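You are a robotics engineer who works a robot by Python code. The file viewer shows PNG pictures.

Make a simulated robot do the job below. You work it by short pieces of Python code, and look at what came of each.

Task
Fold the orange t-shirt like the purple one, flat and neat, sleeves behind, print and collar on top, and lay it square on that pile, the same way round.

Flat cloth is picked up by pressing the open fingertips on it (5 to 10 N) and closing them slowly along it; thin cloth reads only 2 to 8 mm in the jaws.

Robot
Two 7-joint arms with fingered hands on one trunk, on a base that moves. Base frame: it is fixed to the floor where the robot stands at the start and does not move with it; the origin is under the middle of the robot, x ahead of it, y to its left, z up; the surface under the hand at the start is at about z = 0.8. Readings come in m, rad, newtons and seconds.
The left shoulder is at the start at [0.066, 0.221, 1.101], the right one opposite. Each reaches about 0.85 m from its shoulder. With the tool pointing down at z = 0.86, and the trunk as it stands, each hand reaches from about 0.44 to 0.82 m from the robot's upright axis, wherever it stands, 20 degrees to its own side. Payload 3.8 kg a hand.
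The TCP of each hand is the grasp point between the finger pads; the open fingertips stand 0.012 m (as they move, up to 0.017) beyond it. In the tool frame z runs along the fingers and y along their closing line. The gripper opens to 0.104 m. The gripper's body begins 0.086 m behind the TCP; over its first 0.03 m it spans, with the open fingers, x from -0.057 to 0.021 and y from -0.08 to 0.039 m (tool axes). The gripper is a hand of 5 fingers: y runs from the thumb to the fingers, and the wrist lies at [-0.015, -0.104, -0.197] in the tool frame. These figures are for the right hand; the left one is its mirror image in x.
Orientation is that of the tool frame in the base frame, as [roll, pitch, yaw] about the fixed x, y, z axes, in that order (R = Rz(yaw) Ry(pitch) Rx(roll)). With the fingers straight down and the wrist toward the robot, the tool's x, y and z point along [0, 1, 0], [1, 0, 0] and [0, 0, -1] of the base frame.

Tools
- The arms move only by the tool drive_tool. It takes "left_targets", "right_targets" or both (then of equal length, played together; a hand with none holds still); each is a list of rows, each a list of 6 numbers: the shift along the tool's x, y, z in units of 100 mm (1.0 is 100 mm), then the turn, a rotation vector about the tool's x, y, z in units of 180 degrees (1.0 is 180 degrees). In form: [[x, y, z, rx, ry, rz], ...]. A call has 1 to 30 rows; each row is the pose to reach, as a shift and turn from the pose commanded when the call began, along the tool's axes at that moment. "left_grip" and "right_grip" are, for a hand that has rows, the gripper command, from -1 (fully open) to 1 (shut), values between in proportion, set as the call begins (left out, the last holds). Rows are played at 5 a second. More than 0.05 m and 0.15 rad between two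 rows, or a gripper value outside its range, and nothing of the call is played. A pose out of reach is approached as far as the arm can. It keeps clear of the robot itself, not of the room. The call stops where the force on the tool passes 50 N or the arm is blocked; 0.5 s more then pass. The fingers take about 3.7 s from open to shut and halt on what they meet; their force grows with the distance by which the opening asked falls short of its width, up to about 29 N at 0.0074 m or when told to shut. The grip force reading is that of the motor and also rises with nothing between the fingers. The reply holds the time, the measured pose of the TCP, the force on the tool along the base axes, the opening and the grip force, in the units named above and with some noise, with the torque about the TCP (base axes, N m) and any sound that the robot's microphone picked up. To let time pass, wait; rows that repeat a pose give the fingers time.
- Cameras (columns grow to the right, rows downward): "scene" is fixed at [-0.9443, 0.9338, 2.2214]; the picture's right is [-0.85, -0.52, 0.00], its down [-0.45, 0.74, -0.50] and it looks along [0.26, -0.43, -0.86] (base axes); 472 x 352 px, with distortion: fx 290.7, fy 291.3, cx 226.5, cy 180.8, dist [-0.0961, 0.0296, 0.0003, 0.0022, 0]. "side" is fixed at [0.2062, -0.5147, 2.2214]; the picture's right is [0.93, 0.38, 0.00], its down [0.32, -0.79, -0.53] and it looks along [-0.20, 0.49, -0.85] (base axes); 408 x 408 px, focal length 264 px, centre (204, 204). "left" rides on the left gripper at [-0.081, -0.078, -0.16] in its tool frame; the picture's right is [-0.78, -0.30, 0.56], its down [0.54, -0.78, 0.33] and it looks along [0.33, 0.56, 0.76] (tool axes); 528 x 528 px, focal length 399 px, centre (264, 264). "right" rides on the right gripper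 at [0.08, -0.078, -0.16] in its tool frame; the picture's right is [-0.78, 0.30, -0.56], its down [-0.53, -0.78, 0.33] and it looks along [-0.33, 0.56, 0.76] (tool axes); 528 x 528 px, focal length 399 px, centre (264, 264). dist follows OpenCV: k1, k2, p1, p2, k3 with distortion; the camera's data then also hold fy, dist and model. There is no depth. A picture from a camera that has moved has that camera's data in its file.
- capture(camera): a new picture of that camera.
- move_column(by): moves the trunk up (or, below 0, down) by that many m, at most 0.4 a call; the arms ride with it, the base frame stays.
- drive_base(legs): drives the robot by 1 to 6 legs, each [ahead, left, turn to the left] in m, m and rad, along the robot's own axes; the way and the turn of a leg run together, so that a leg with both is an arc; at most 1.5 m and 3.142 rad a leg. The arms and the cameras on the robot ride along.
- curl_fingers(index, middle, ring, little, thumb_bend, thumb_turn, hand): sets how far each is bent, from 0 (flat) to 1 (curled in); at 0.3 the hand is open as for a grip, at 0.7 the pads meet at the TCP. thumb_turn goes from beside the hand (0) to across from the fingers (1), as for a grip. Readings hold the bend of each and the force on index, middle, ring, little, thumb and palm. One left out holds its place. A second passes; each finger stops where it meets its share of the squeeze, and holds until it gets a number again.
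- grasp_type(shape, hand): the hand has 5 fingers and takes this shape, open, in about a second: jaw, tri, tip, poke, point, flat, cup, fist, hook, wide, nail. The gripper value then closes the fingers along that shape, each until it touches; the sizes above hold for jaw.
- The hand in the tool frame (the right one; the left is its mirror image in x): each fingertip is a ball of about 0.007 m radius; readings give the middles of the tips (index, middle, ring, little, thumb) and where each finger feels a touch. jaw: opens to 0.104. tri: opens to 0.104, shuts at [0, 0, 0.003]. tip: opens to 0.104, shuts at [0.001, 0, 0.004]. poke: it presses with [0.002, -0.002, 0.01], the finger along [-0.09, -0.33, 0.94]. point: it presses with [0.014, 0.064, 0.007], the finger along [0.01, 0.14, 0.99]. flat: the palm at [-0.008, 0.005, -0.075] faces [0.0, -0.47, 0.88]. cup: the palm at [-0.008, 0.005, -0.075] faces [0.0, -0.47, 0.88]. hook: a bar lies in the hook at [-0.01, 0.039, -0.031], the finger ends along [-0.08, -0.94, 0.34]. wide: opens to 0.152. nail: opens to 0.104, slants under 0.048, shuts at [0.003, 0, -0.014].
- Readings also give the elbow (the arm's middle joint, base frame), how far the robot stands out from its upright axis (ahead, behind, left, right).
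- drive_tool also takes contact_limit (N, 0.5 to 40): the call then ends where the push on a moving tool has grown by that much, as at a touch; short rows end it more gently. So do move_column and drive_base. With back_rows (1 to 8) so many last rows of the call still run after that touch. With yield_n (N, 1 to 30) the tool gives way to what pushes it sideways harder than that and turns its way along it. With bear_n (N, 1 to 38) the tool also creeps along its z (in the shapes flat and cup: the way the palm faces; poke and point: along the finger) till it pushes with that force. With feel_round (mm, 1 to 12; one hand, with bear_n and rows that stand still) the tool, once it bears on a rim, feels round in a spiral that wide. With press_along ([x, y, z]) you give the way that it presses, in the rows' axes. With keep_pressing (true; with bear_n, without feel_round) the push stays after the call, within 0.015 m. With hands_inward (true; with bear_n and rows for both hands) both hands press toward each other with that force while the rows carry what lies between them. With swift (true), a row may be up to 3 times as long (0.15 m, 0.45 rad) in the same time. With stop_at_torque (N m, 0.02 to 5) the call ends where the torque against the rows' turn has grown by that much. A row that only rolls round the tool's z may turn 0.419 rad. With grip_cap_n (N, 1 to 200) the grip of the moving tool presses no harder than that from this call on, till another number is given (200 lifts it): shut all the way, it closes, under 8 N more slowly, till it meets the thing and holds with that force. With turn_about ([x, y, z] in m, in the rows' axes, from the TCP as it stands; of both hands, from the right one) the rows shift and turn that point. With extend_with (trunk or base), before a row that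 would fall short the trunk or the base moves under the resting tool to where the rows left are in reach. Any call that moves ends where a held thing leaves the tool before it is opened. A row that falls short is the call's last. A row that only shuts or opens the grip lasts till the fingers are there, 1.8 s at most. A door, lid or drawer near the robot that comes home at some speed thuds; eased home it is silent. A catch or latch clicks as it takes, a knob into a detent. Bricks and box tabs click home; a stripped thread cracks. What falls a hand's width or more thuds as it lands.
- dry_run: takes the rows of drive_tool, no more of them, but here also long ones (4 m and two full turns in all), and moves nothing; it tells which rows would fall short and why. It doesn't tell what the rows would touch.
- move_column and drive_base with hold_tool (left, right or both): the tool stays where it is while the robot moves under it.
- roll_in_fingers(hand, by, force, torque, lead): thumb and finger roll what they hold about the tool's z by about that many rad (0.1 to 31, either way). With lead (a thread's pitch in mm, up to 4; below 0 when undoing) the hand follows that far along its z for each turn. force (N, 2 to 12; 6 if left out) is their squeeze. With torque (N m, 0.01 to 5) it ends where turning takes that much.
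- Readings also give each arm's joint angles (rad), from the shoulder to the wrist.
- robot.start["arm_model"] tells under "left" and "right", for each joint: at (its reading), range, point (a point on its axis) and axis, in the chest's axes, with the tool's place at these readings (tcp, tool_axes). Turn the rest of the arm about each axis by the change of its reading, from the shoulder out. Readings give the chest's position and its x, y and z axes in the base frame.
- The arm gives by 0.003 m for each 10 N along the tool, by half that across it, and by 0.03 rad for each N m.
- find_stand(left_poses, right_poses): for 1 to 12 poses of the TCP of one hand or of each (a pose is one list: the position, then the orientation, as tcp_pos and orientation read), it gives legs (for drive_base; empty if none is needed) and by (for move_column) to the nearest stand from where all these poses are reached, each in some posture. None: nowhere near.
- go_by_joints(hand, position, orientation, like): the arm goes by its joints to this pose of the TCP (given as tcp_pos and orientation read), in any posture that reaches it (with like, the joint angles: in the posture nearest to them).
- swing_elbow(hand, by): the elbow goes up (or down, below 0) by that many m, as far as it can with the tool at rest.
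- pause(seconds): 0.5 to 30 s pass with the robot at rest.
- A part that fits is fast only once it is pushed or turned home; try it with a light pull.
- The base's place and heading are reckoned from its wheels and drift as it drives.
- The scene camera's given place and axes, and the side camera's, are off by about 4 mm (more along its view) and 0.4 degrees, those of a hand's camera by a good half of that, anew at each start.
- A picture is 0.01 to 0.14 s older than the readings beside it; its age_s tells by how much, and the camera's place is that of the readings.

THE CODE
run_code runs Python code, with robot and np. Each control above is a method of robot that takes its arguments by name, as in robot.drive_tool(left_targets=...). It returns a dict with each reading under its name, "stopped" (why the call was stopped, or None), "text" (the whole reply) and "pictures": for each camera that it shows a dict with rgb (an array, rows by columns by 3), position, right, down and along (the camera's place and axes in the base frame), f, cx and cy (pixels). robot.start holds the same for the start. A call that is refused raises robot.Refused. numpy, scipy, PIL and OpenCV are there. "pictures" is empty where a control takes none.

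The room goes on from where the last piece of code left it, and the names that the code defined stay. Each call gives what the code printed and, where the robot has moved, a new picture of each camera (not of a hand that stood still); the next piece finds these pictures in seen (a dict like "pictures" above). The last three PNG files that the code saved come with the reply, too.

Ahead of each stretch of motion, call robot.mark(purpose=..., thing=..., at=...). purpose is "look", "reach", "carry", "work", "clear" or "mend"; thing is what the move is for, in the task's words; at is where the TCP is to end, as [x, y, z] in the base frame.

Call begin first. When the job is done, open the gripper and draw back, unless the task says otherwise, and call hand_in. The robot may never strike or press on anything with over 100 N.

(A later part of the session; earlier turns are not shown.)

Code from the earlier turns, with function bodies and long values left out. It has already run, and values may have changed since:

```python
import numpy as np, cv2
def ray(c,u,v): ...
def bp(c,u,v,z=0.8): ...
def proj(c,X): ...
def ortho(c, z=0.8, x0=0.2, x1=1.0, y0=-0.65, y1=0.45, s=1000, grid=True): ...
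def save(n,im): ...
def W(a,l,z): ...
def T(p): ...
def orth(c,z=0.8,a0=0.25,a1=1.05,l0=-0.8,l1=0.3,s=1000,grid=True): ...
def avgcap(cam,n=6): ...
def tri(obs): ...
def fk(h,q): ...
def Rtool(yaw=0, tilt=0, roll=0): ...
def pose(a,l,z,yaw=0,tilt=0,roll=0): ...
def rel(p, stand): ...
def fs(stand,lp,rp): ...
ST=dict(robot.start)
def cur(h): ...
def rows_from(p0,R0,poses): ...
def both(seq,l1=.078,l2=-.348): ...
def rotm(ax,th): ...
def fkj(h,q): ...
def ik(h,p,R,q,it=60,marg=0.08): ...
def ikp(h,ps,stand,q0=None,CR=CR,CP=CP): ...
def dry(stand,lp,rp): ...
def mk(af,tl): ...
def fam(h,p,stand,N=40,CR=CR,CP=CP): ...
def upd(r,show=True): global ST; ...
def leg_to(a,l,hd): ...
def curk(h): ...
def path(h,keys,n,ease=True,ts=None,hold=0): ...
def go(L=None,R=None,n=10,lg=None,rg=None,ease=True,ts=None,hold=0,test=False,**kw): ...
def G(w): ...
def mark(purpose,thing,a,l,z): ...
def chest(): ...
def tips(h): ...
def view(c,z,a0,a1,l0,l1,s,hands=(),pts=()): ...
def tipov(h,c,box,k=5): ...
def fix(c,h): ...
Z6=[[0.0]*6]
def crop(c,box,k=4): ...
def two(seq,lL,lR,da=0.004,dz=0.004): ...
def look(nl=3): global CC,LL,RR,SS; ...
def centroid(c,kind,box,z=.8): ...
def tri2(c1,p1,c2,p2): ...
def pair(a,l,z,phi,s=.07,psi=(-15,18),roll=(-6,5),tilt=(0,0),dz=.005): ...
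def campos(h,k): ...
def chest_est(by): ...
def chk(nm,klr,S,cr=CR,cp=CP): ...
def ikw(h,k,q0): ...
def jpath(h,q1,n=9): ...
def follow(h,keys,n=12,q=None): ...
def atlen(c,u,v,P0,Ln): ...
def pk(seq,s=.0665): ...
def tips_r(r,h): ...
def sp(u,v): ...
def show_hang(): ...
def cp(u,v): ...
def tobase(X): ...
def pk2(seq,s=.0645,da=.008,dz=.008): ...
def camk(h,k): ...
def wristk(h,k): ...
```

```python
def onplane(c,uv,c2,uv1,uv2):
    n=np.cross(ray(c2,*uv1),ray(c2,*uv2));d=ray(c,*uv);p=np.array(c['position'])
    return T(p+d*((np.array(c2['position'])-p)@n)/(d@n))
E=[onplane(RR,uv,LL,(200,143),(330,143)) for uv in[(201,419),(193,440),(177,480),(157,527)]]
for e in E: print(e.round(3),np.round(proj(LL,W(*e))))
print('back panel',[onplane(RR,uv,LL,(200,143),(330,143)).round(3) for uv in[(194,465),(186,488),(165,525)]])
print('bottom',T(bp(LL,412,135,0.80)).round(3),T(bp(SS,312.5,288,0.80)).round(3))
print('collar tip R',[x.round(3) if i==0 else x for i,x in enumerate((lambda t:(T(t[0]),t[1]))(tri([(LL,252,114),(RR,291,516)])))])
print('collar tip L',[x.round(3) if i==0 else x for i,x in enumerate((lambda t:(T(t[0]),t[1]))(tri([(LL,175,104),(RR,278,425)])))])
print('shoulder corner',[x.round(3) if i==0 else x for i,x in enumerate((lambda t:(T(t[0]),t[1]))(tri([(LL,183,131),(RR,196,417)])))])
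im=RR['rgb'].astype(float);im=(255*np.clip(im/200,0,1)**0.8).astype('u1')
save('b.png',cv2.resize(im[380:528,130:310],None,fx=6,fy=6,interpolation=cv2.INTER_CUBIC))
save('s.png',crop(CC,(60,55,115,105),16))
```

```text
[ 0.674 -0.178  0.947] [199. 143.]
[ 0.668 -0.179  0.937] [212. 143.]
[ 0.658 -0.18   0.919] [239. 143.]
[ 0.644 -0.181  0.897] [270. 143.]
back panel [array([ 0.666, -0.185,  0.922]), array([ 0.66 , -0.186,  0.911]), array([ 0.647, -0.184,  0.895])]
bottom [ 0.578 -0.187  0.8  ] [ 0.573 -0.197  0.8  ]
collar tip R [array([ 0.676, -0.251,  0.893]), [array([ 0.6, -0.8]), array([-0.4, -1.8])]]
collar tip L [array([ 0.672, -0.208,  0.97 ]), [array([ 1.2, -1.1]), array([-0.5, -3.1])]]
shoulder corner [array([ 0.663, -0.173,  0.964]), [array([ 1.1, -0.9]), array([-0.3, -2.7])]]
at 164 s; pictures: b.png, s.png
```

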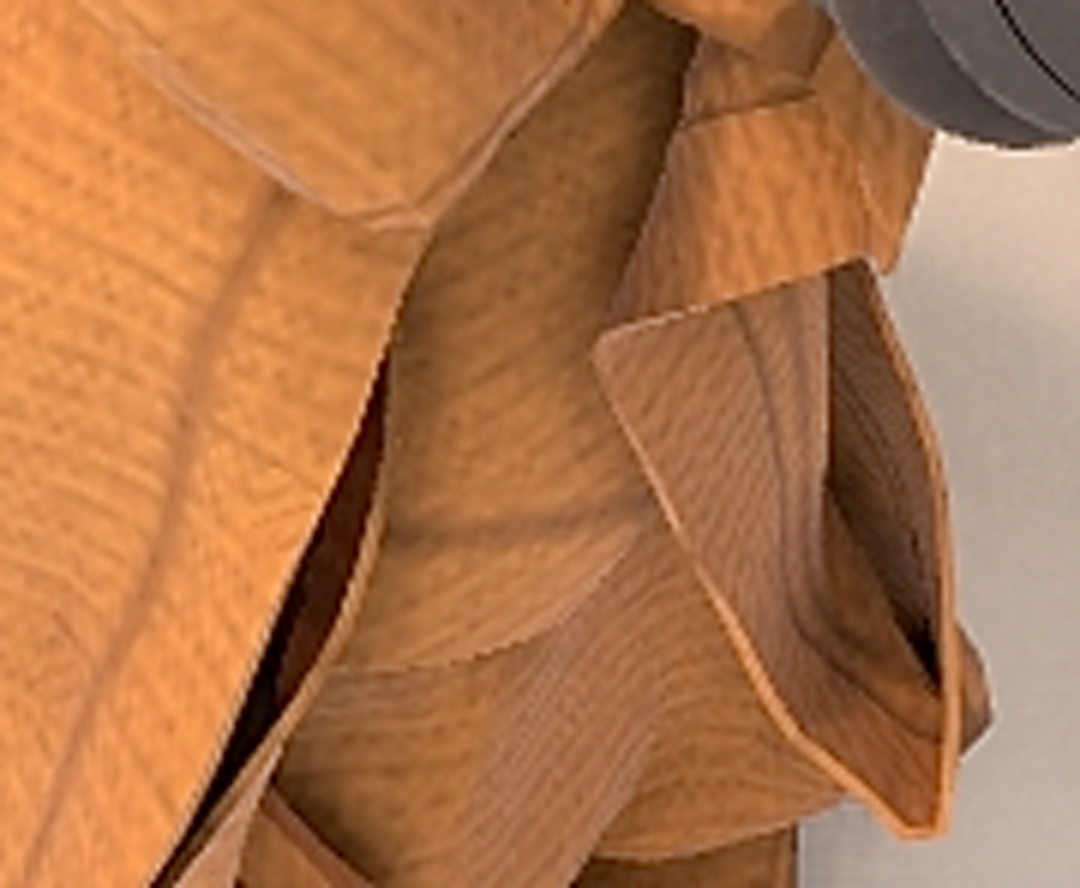

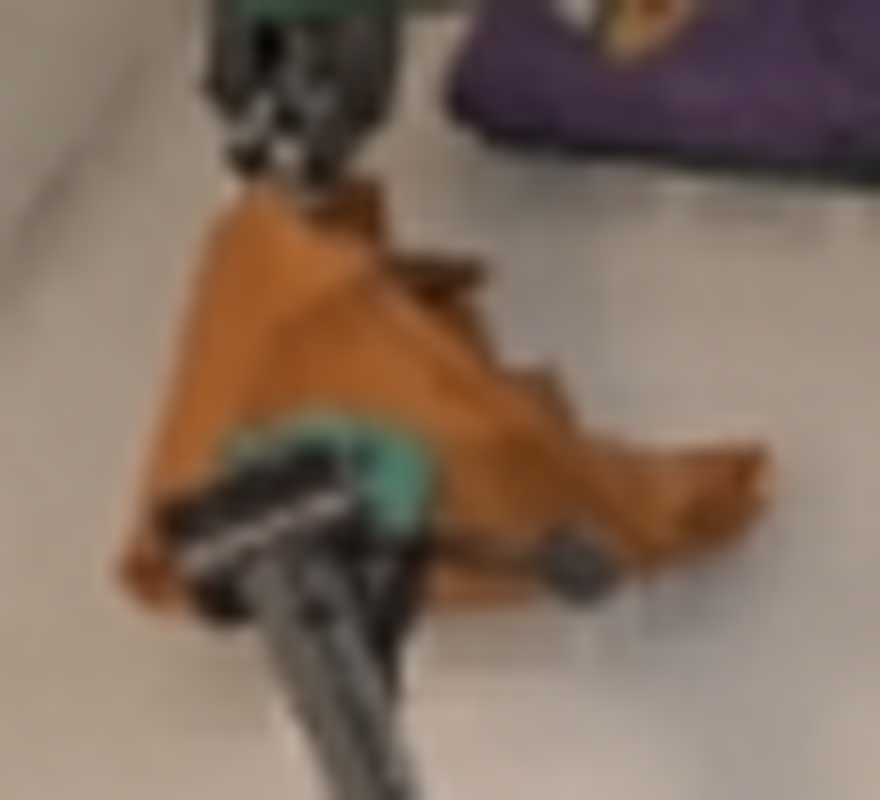

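```python
kg=(0.665,-0.180,0.892,-77,0,58)
zg=T(Rtool(*kg[3:])[:,2]);kp=tuple(np.r_[np.array(kg[:3])-0.05*zg,kg[3:]])
print(np.round(kp,3))
keys=[(0.595,-0.11,0.925,-76,3,48),kp]
q,e=follow('left',keys+[kg]);print(q.round(2),e)
go(L=keys+[kg],n=22,test=True)
r=go(L=keys,n=16,lg=G(0.045))
look()
save('b.png',crop(LL,(60,140,480,500),2.6))
save('c.png',RR['rgb'])
```

```text
[  0.624  -0.19    0.918 -77.      0.     58.   ]
[ 2.04  0.3  -1.74  1.66  0.6  -0.86  0.15] 0.00037124148718292456
DRY: every row is in reach
t 168.2 stopped None
  left tcp [ 0.6239 -0.1898  0.9177] F [0.4, -0.2, 0.3] open 0.0446 gf 0.0 elb [0.38 0.2  1.07] q [ 2.1   0.3  -1.7   1.78  0.64 -0.97  0.19] ff [0.0, 0.0, 0.1, 0.0, 0.0, 0.0]
  right tcp [ 0.7005 -0.186   0.9832] F [0.1, -0.3, -0.4] open 0.0 gf 28.9 elb [ 0.3  -0.5   1.09] q [ 2.29  0.82 -1.78  1.72  1.08 -0.78  1.23] ff [0.0, 0.0, 0.0, 0.1, 0.1, 0.0]
  base [ 0.004 -0.08 ] -0.1 chest [ 0.061 -0.082  1.022]
at 168 s; pictures: scene, left, side, b.png, c.png
```

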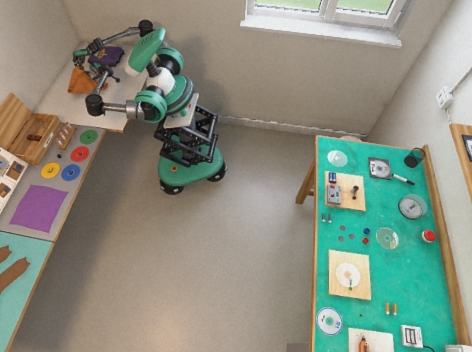

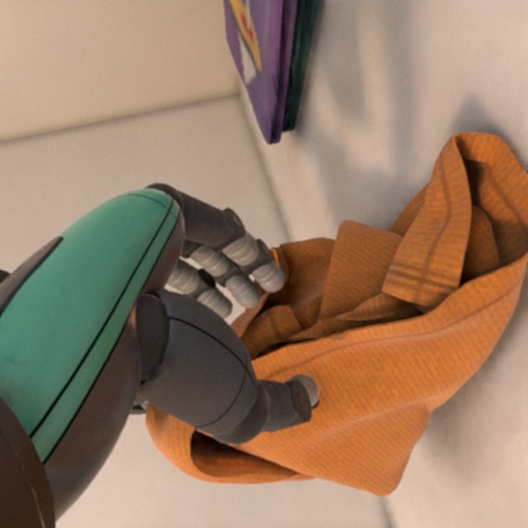

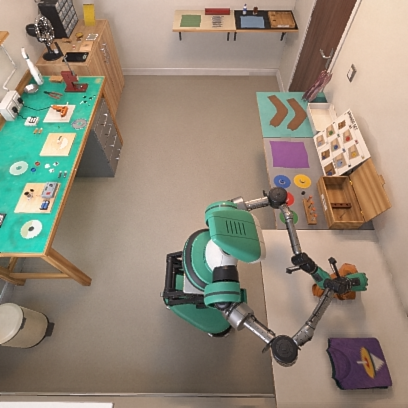

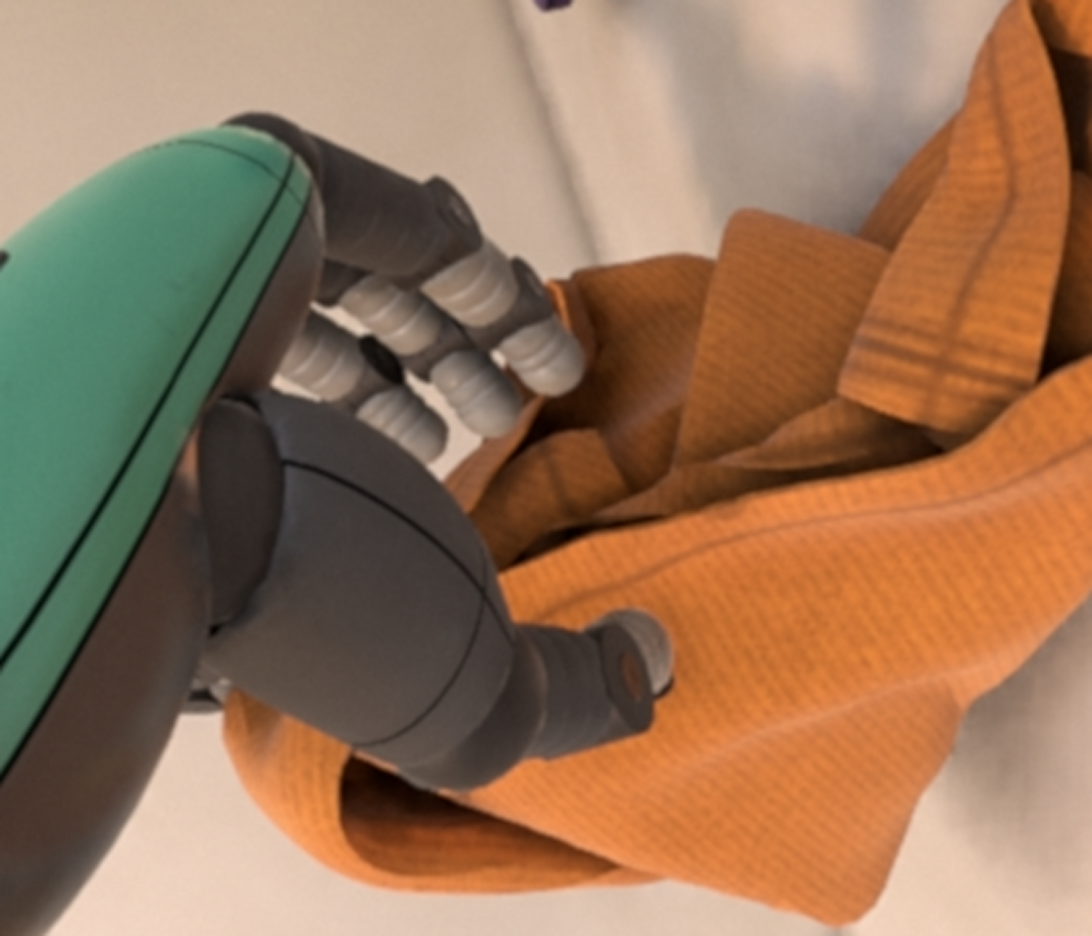

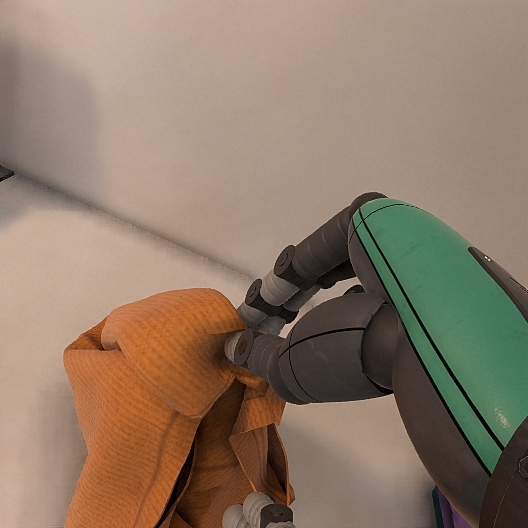

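```python
im=LL['rgb'].copy();k=3;im=cv2.resize(im,None,fx=k,fy=k,interpolation=cv2.INTER_CUBIC)
def dot(c,p,col,r=5):
    u,v=proj(c,W(*p));cv2.circle(im,(int((u+.5)*k),int((v+.5)*k)),r,col,2)
for e in E: dot(LL,e,(0,0,255))
dot(LL,(0.578,-0.187,0.8),(0,0,255))
Rg=Rtool(*kg[3:])
for t in ST['left_fingertips']: dot(LL,T(W(*kg[:3])+Rg@np.array(t)),(0,255,0),10)
dot(LL,kg[:3],(255,255,255),6)
save('b.png',im[600:1500,450:1584])
```

```text
at 168 s; pictures: b.png
```

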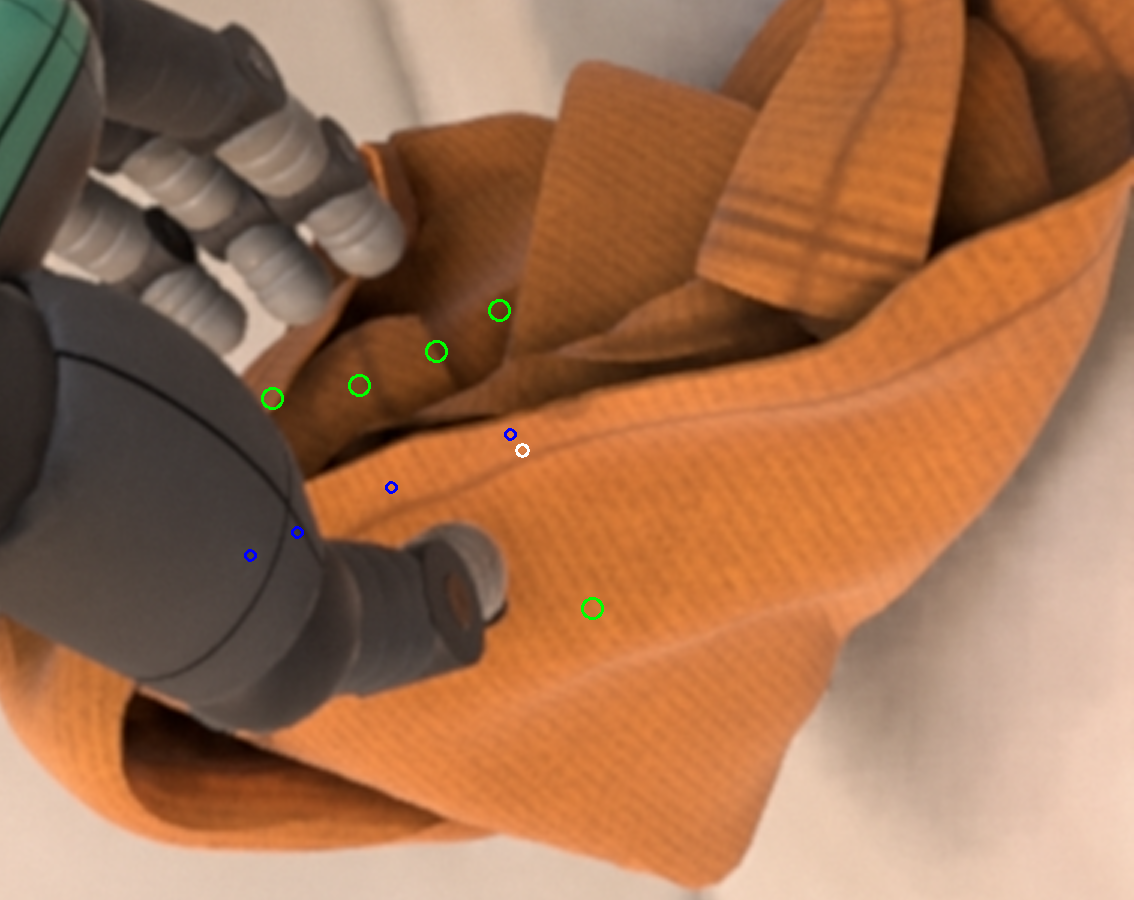

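```python
print('cuff',onplane(LL,(290,305.7),RR,(200,490),(236,467)).round(3),onplane(LL,(303,330),RR,(185,492),(215,485)).round(3))
print('stitch',onplane(LL,(273,320),RR,(195,470),(238,465)).round(3))
kg=(0.666,-0.188,0.889,-77,0,58)
r=go(L=[kg],n=6)
look()
save('b.png',crop(LL,(150,200,430,480),3.6))
save('c.png',crop(RR,(100,330,330,528),4.5))
```

```text
cuff [ 0.694 -0.218  0.897] [ 0.667 -0.195  0.899]
stitch [ 0.679 -0.209  0.913]
t 169.6 stopped None
  left tcp [ 0.6665 -0.1884  0.89  ] F [0.4, -0.1, 0.3] open 0.0446 gf 0.1 elb [0.39 0.19 1.05] q [ 2.03  0.26 -1.73  1.63  0.59 -0.86  0.14] ff [0.1, 0.0, 0.0, 0.0, 0.1, 0.0]
  right tcp [ 0.7004 -0.1859  0.9836] F [0.0, -0.3, -0.4] open 0.0 gf 29.3 elb [ 0.3  -0.5   1.09] q [ 2.29  0.82 -1.78  1.72  1.08 -0.78  1.23] ff [0.1, 0.0, 0.1, 0.1, 0.0, 0.0]
  base [ 0.004 -0.08 ] -0.1 chest [ 0.06  -0.082  1.022]
at 170 s; pictures: scene, left, side, b.png, c.png
```

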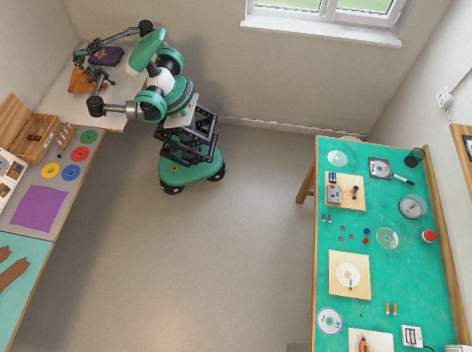

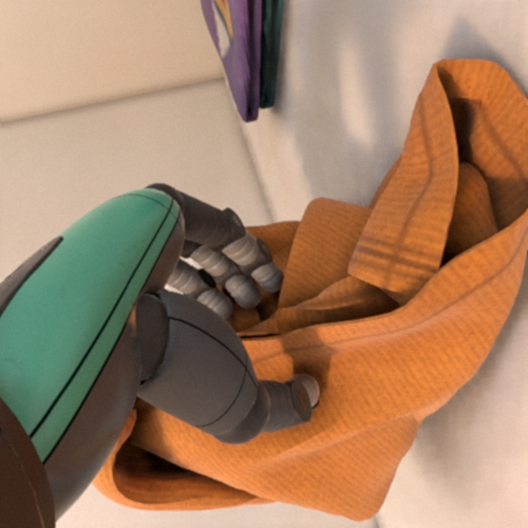

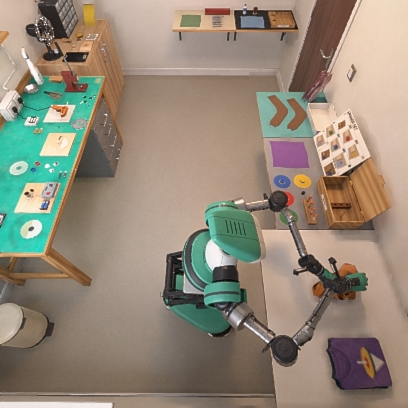

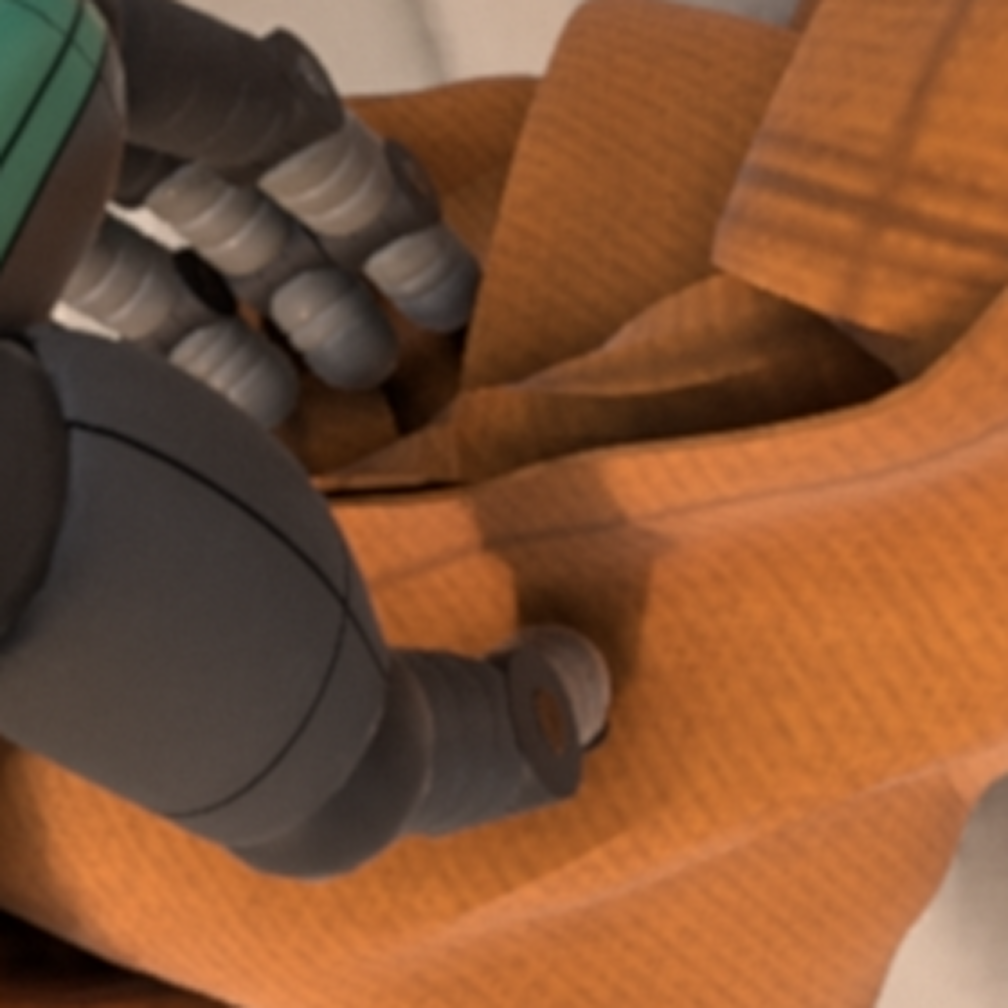

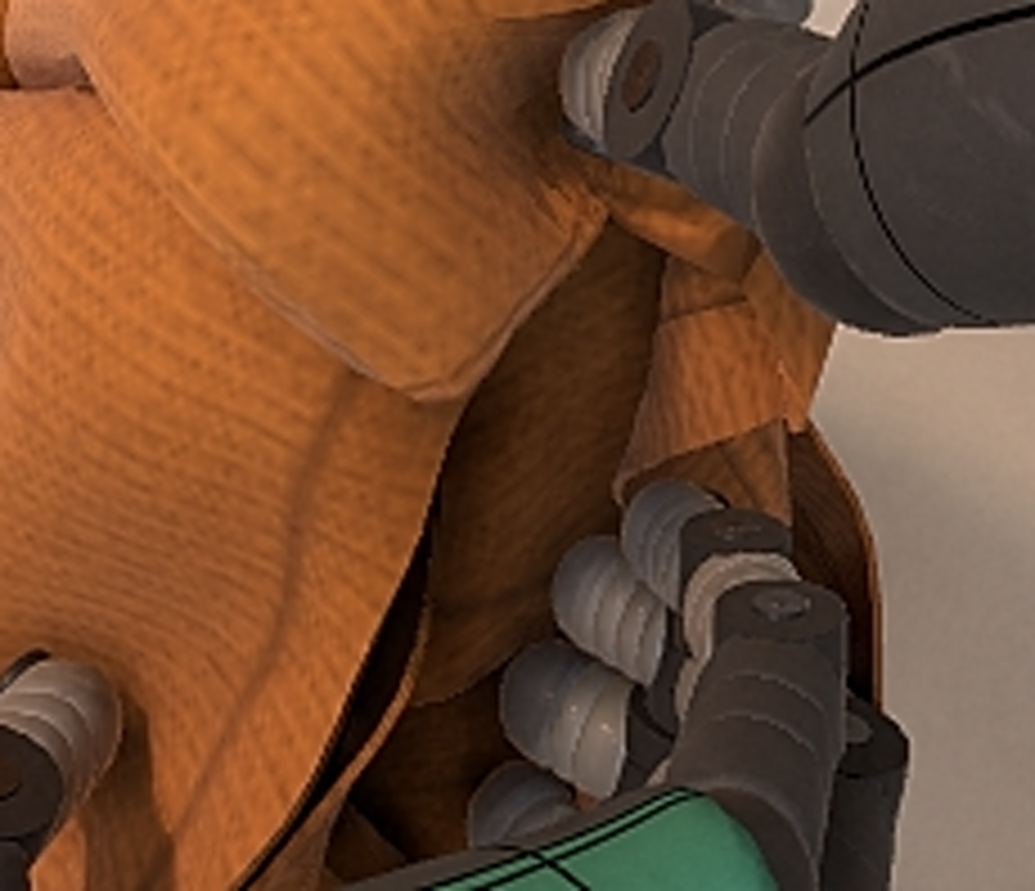

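```python
r=upd(robot.drive_tool(left_targets=Z6*8,left_grip=1))
look()
save('b.png',crop(LL,(150,200,430,480),3.6))
save('c.png',crop(RR,(100,330,330,528),4.5))
```

```text
t 173.5 stopped None
  left tcp [ 0.6662 -0.1883  0.8901] F [0.4, -0.1, 0.4] open 0.0 gf 29.2 elb [0.39 0.19 1.05] q [ 2.03  0.27 -1.73  1.63  0.59 -0.86  0.14] ff [0.1, 0.0, 0.0, 0.0, 0.1, 0.0]
  right tcp [ 0.7004 -0.1859  0.9835] F [-0.1, -0.3, -0.7] open 0.0 gf 29.2 elb [ 0.3  -0.5   1.09] q [ 2.29  0.82 -1.78  1.72  1.08 -0.78  1.23] ff [0.0, 0.1, 0.1, 0.1, 0.0, 0.1]
  base [ 0.004 -0.08 ] -0.1 chest [ 0.06  -0.082  1.022]
at 174 s; pictures: scene, left, side, b.png, c.png
```

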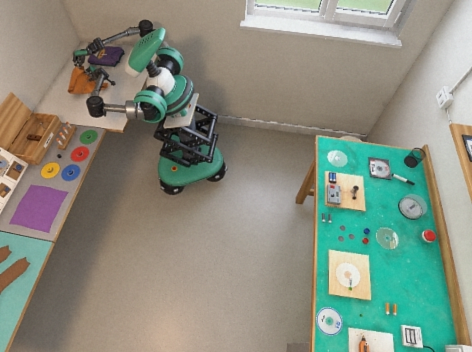

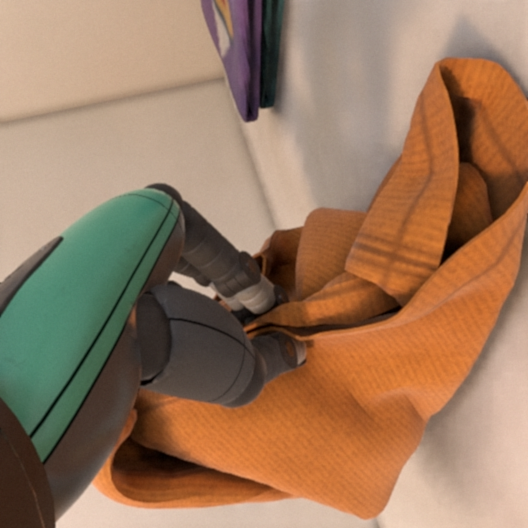

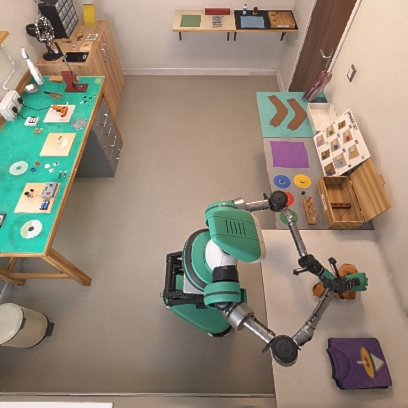

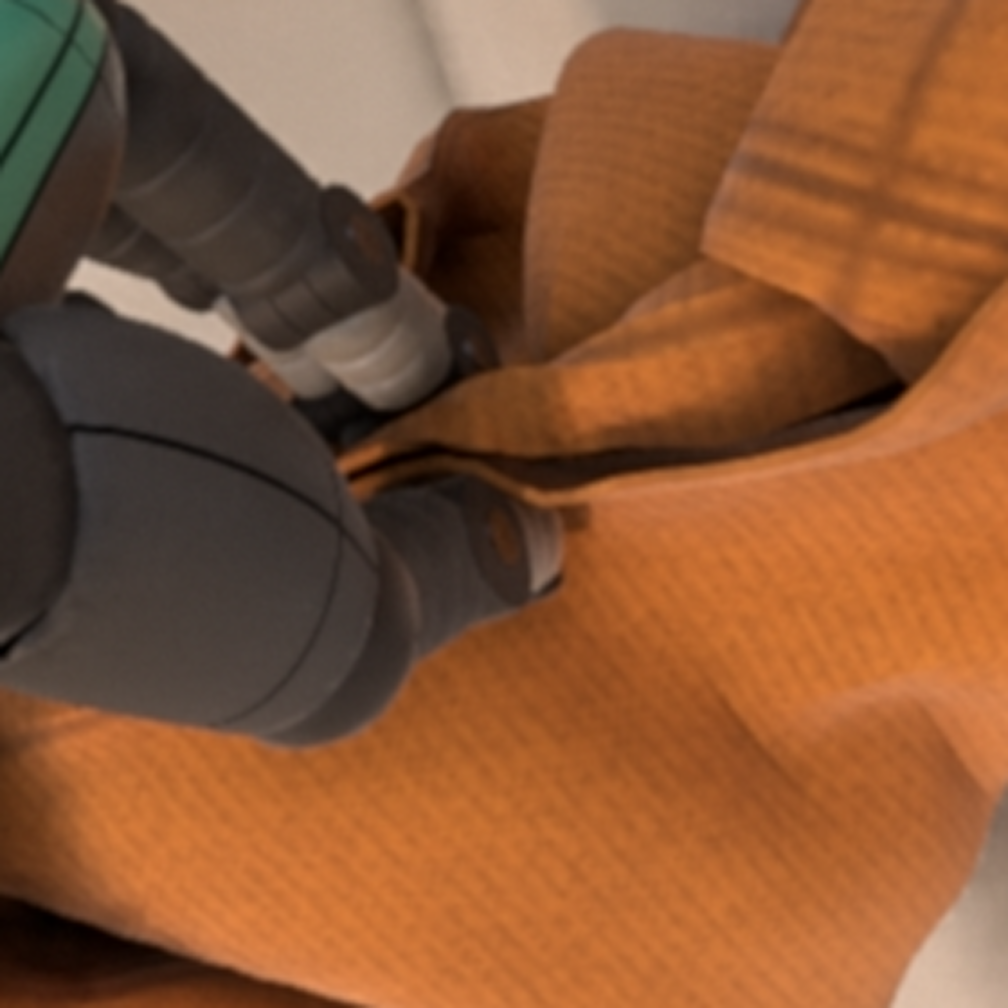

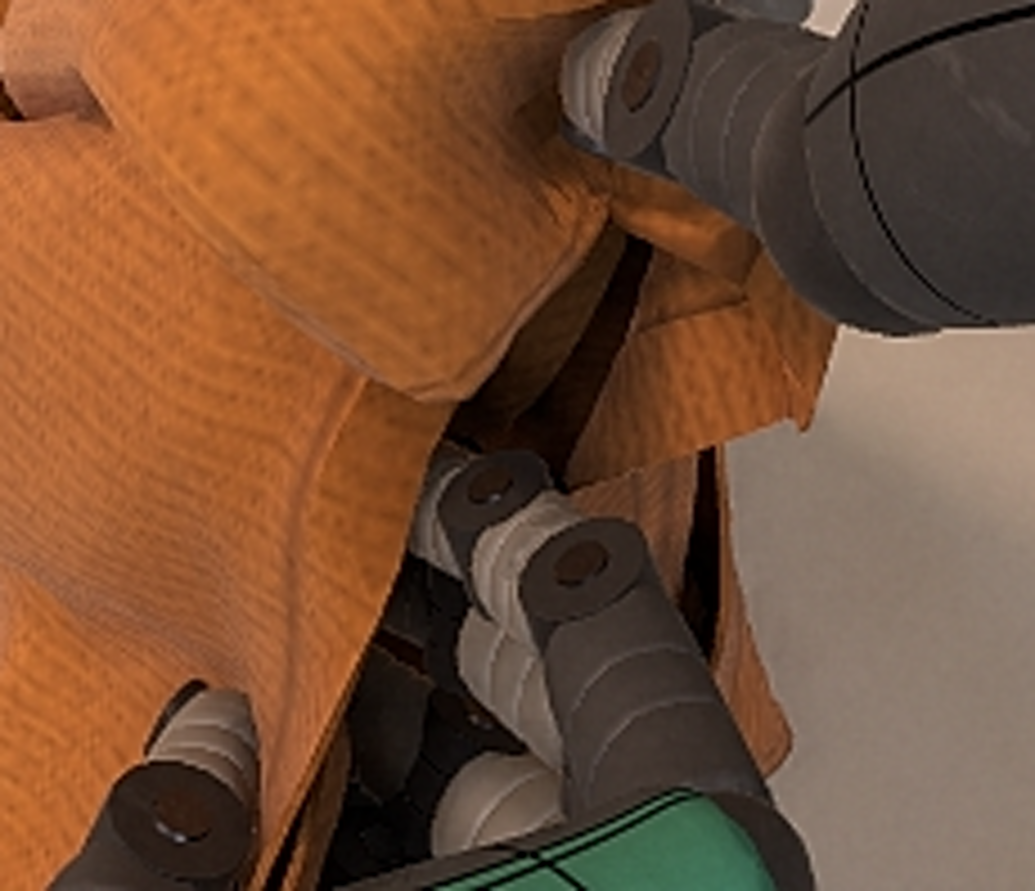

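```python
mark('mend','orange t-shirt: draw the hem corner out of the right pinch',0.655,-0.12,0.885)
r=go(L=[(0.655,-0.125,0.882,-80,0,58)],n=12,ease=False,contact_limit=5)
look()
save('b.png',LL['rgb'])
save('c.png',crop(RR,(40,260,330,528),3.5))
```

```text
t 176.6 stopped None
  left tcp [ 0.6548 -0.1256  0.8821] F [2.5, -2.3, 2.8] open 0.0 gf 29.0 elb [0.37 0.26 1.04] q [ 2.03  0.51 -1.76  1.83  0.57 -0.77  0.11] ff [0.0, 0.0, 0.0, 0.0, 0.0, 0.0]
  right tcp [ 0.7003 -0.1852  0.9824] F [-1.9, 1.2, -3.4] open 0.0 gf 29.0 elb [ 0.3  -0.5   1.09] q [ 2.28  0.82 -1.78  1.72  1.07 -0.78  1.24] ff [0.0, 0.1, 0.1, 0.0, 0.0, 0.1]
  base [ 0.004 -0.08 ] -0.1 chest [ 0.06  -0.082  1.022]
at 177 s; pictures: scene, left, side, b.png, c.png
```

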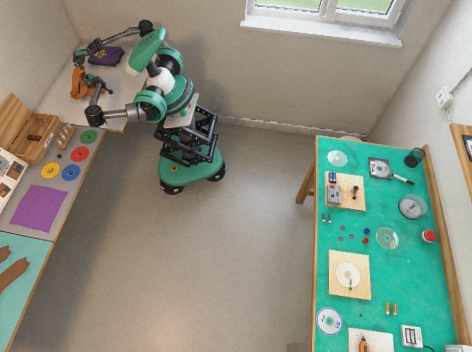

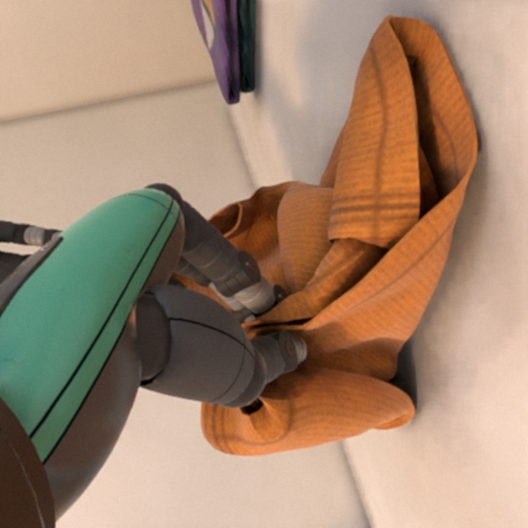

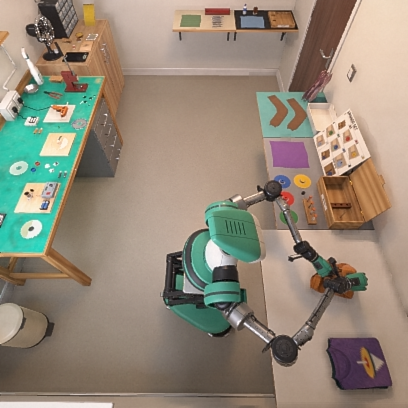

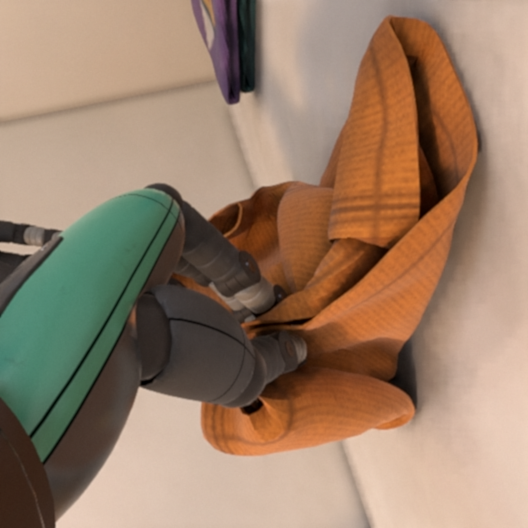

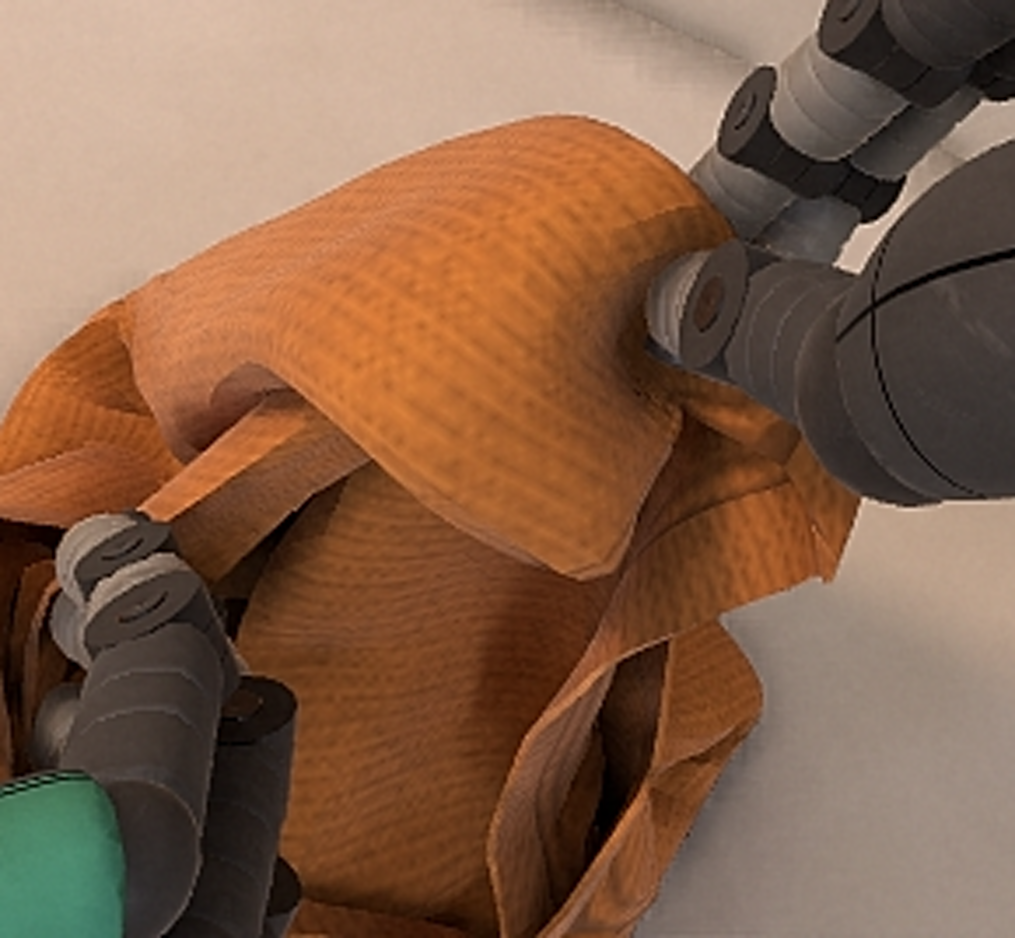

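```python
r=upd(robot.drive_tool(right_targets=Z6*4,right_grip=1,grip_cap_n=4))
look()
save('c.png',crop(RR,(40,260,330,528),3.5))
```

```text
t 178.2 stopped None
  left tcp [ 0.655  -0.1245  0.8813] F [0.4, -0.3, 0.2] open 0.0 gf 29.0 elb [0.37 0.26 1.04] q [ 2.03  0.51 -1.76  1.83  0.57 -0.77  0.11] ff [0.0, 0.1, 0.0, 0.1, 0.1, 0.0]
  right tcp [ 0.7003 -0.1863  0.9841] F [0.1, -0.2, -0.3] open 0.0 gf 4.6 elb [ 0.3  -0.5   1.09] q [ 2.29  0.82 -1.78  1.72  1.08 -0.78  1.23] ff [0.0, 0.0, 0.0, 0.0, 0.0, 0.1]
  base [ 0.004 -0.08 ] -0.1 chest [ 0.06  -0.082  1.022]
at 179 s; pictures: scene, side, c.png
```

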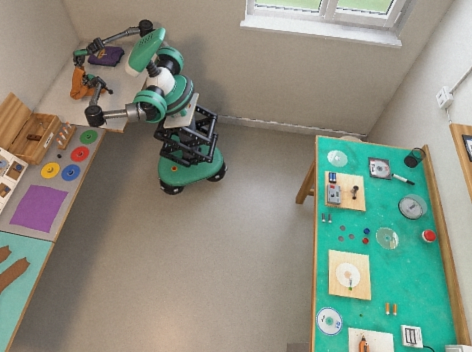

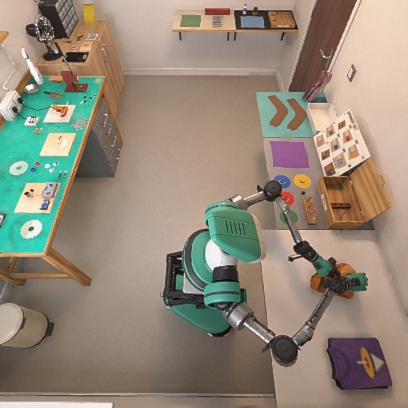

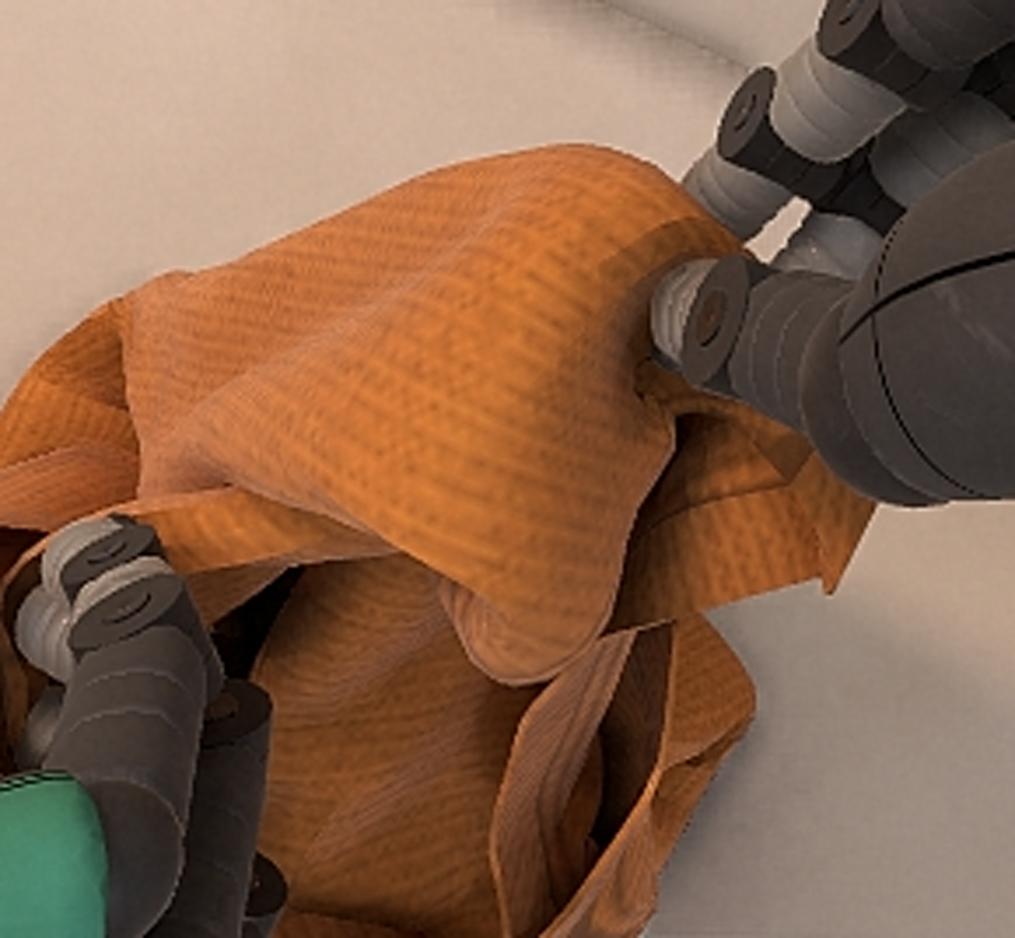

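```python
r=upd(robot.drive_tool(right_targets=Z6*3,right_grip=1,grip_cap_n=200))
mark('mend','orange t-shirt: spread it between shoulder and hem',0.68,0.0,0.96)
r=go(L=[(0.66,-0.075,0.90,-84,0,60)],n=8,ease=False,contact_limit=5)
look()
save('b.png',LL['rgb'])
save('c.png',crop(RR,(0,260,330,528),3.2))
```

```text
t 179.6 stopped None
  left tcp [ 0.655  -0.1247  0.8815] F [0.4, -0.3, 0.3] open 0.0 gf 29.1 elb [0.37 0.26 1.04] q [ 2.03  0.51 -1.76  1.83  0.57 -0.77  0.11] ff [0.0, 0.0, 0.0, 0.0, 0.1, 0.1]
  right tcp [ 0.7003 -0.1861  0.9839] F [0.1, -0.3, -0.4] open 0.0 gf 28.9 elb [ 0.3  -0.5   1.09] q [ 2.29  0.82 -1.78  1.72  1.08 -0.78  1.23] ff [0.1, 0.0, 0.0, 0.0, 0.1, 0.1]
  base [ 0.004 -0.08 ] -0.1 chest [ 0.06  -0.082  1.022]
t 182.5 stopped None
  left tcp [ 0.6602 -0.0752  0.8999] F [0.5, -0.3, -0.1] open 0.0 gf 28.7 elb [0.34 0.3  1.06] q [ 2.11  0.69 -1.8   1.9   0.66 -0.61 -0.03] ff [0.0, 0.1, 0.0, 0.0, 0.0, 0.1]
  right tcp [ 0.7002 -0.186   0.9839] F [0.0, -0.3, -0.2] open 0.0 gf 29.3 elb [ 0.3  -0.5   1.09] q [ 2.29  0.82 -1.78  1.72  1.08 -0.78  1.23] ff [0.0, 0.1, 0.0, 0.1, 0.0, 0.0]
  base [ 0.004 -0.08 ] -0.1 chest [ 0.061 -0.082  1.021]
at 183 s; pictures: scene, left, side, b.png, c.png
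```

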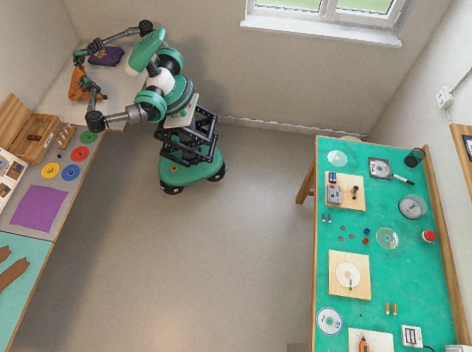

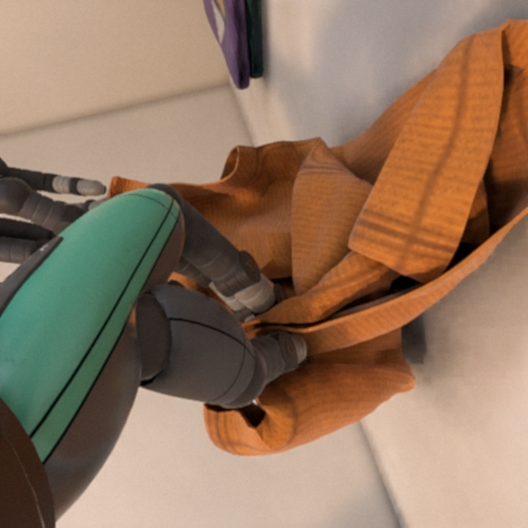

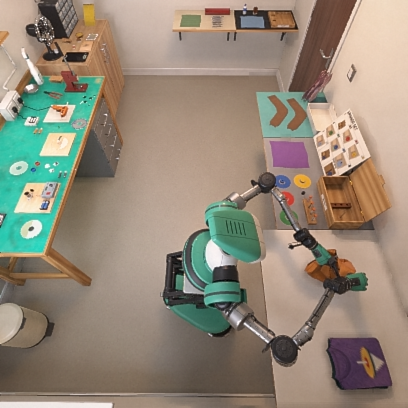

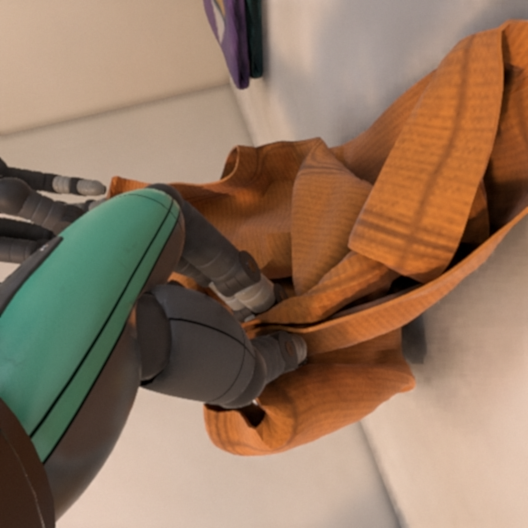

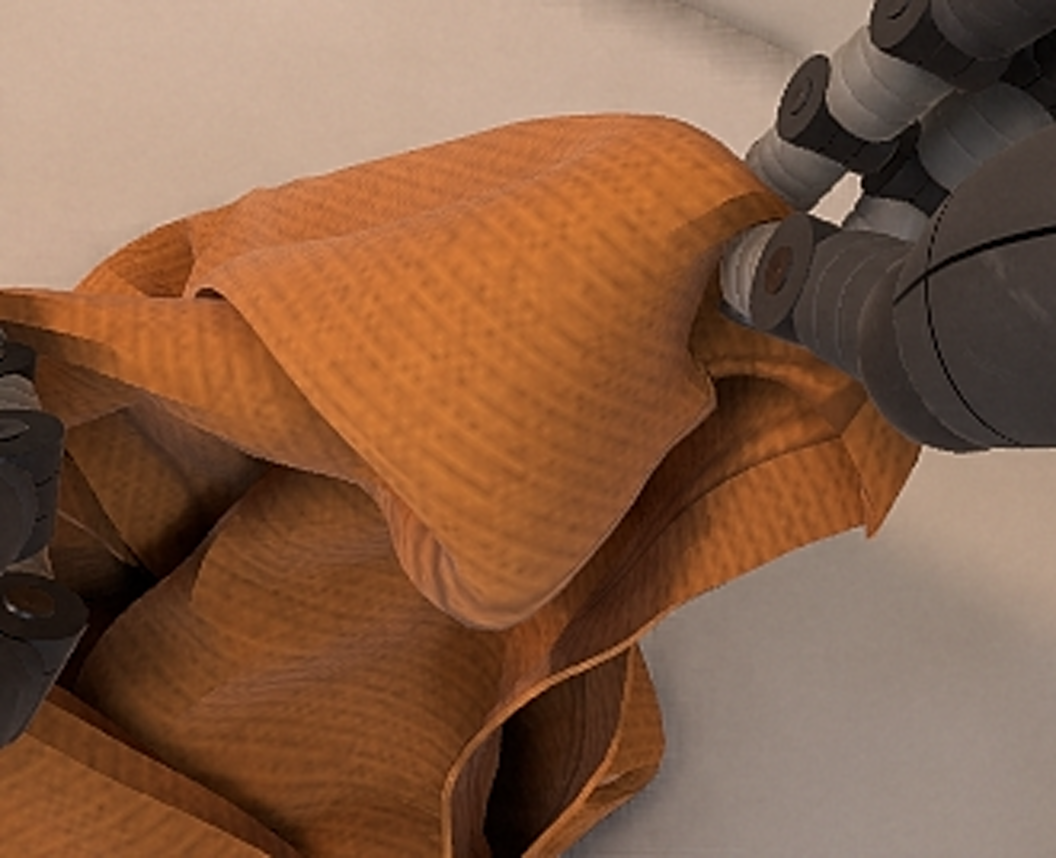

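```python
Lk=[(0.69,-0.01,0.97,-88,0,66),(0.76,0.05,1.09,-90,0,72),(0.82,0.06,1.18,-90,0,78)]
Rk=[(0.725,-0.24,1.02,8,30,22),(0.77,-0.31,1.09,6,40,30),(0.82,-0.325,1.165,5,50,35)]
go(L=Lk,R=Rk,n=22,test=True,ts=[0,.33,.7,1])
for h,K in(('left',Lk),('right',Rk)):
    q,e=follow(h,K);cR,cP=chest();print(h,q.round(2),round(e,4),T(cR@fkj(h,q)[2][3]+cP).round(2))
L2=Lk+[(0.86,0.06,1.18,-85,0,80)];R2=Rk+[(0.86,-0.33,1.165,5,55,35)]
go(L=L2,R=R2,n=22,test=True)
```

```text
DRY: every row is in reach
left [ 2.3   0.55 -1.59  0.95  2.16 -0.57 -1.83] 0.0002 [0.34 0.27 1.11]
right [ 2.28  0.78 -1.64  1.2   0.99 -0.46  1.34] 0.0004 [ 0.31 -0.49  1.09]
DRY: every row is in reach
at 183 s; pictures: scene, side
```

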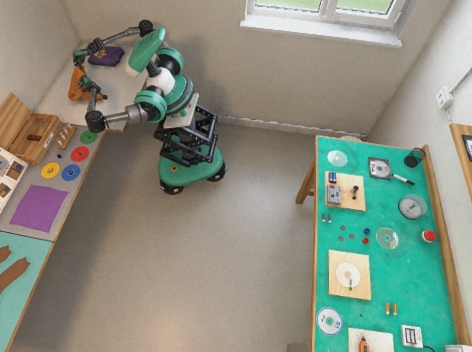

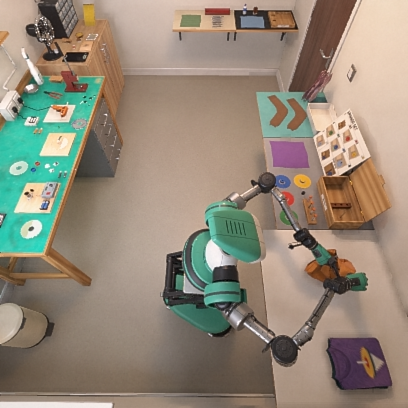

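```python
mark('mend','orange t-shirt: spread it between shoulder and hem and lift it',0.82,0.06,1.18)
r=go(L=[(0.70,0.0,0.99,-88,0,66)],R=[(0.73,-0.25,1.03,8,30,22)],n=10)
look()
save('b.png',np.hstack([LL['rgb'],RR['rgb']]))
save('s.png',np.hstack([crop(SS,(285,230,385,320),7),crop(CC,(45,40,145,130),7)]))
```

```text
t 185.7 stopped None
  left tcp [7.000e-01 6.000e-04 9.903e-01] F [0.6, -0.4, -0.5] open 0.0 gf 28.6 elb [0.29 0.33 1.11] q [ 2.41  0.82 -1.99  1.8   1.14 -0.32 -0.5 ] ff [0.0, 0.1, 0.0, 0.1, 0.0, 0.0]
  right tcp [ 0.73   -0.25    1.0298] F [-0.4, -0.1, -0.3] open 0.0 gf 29.2 elb [ 0.28 -0.52  1.08] q [ 2.28  0.93 -1.73  1.62  1.18 -0.64  1.1 ] ff [0.0, 0.0, 0.1, 0.0, 0.0, 0.0]
  base [ 0.004 -0.08 ] -0.1 chest [ 0.061 -0.082  1.022]
at 187 s; pictures: scene, right, left, side, b.png, s.png
```

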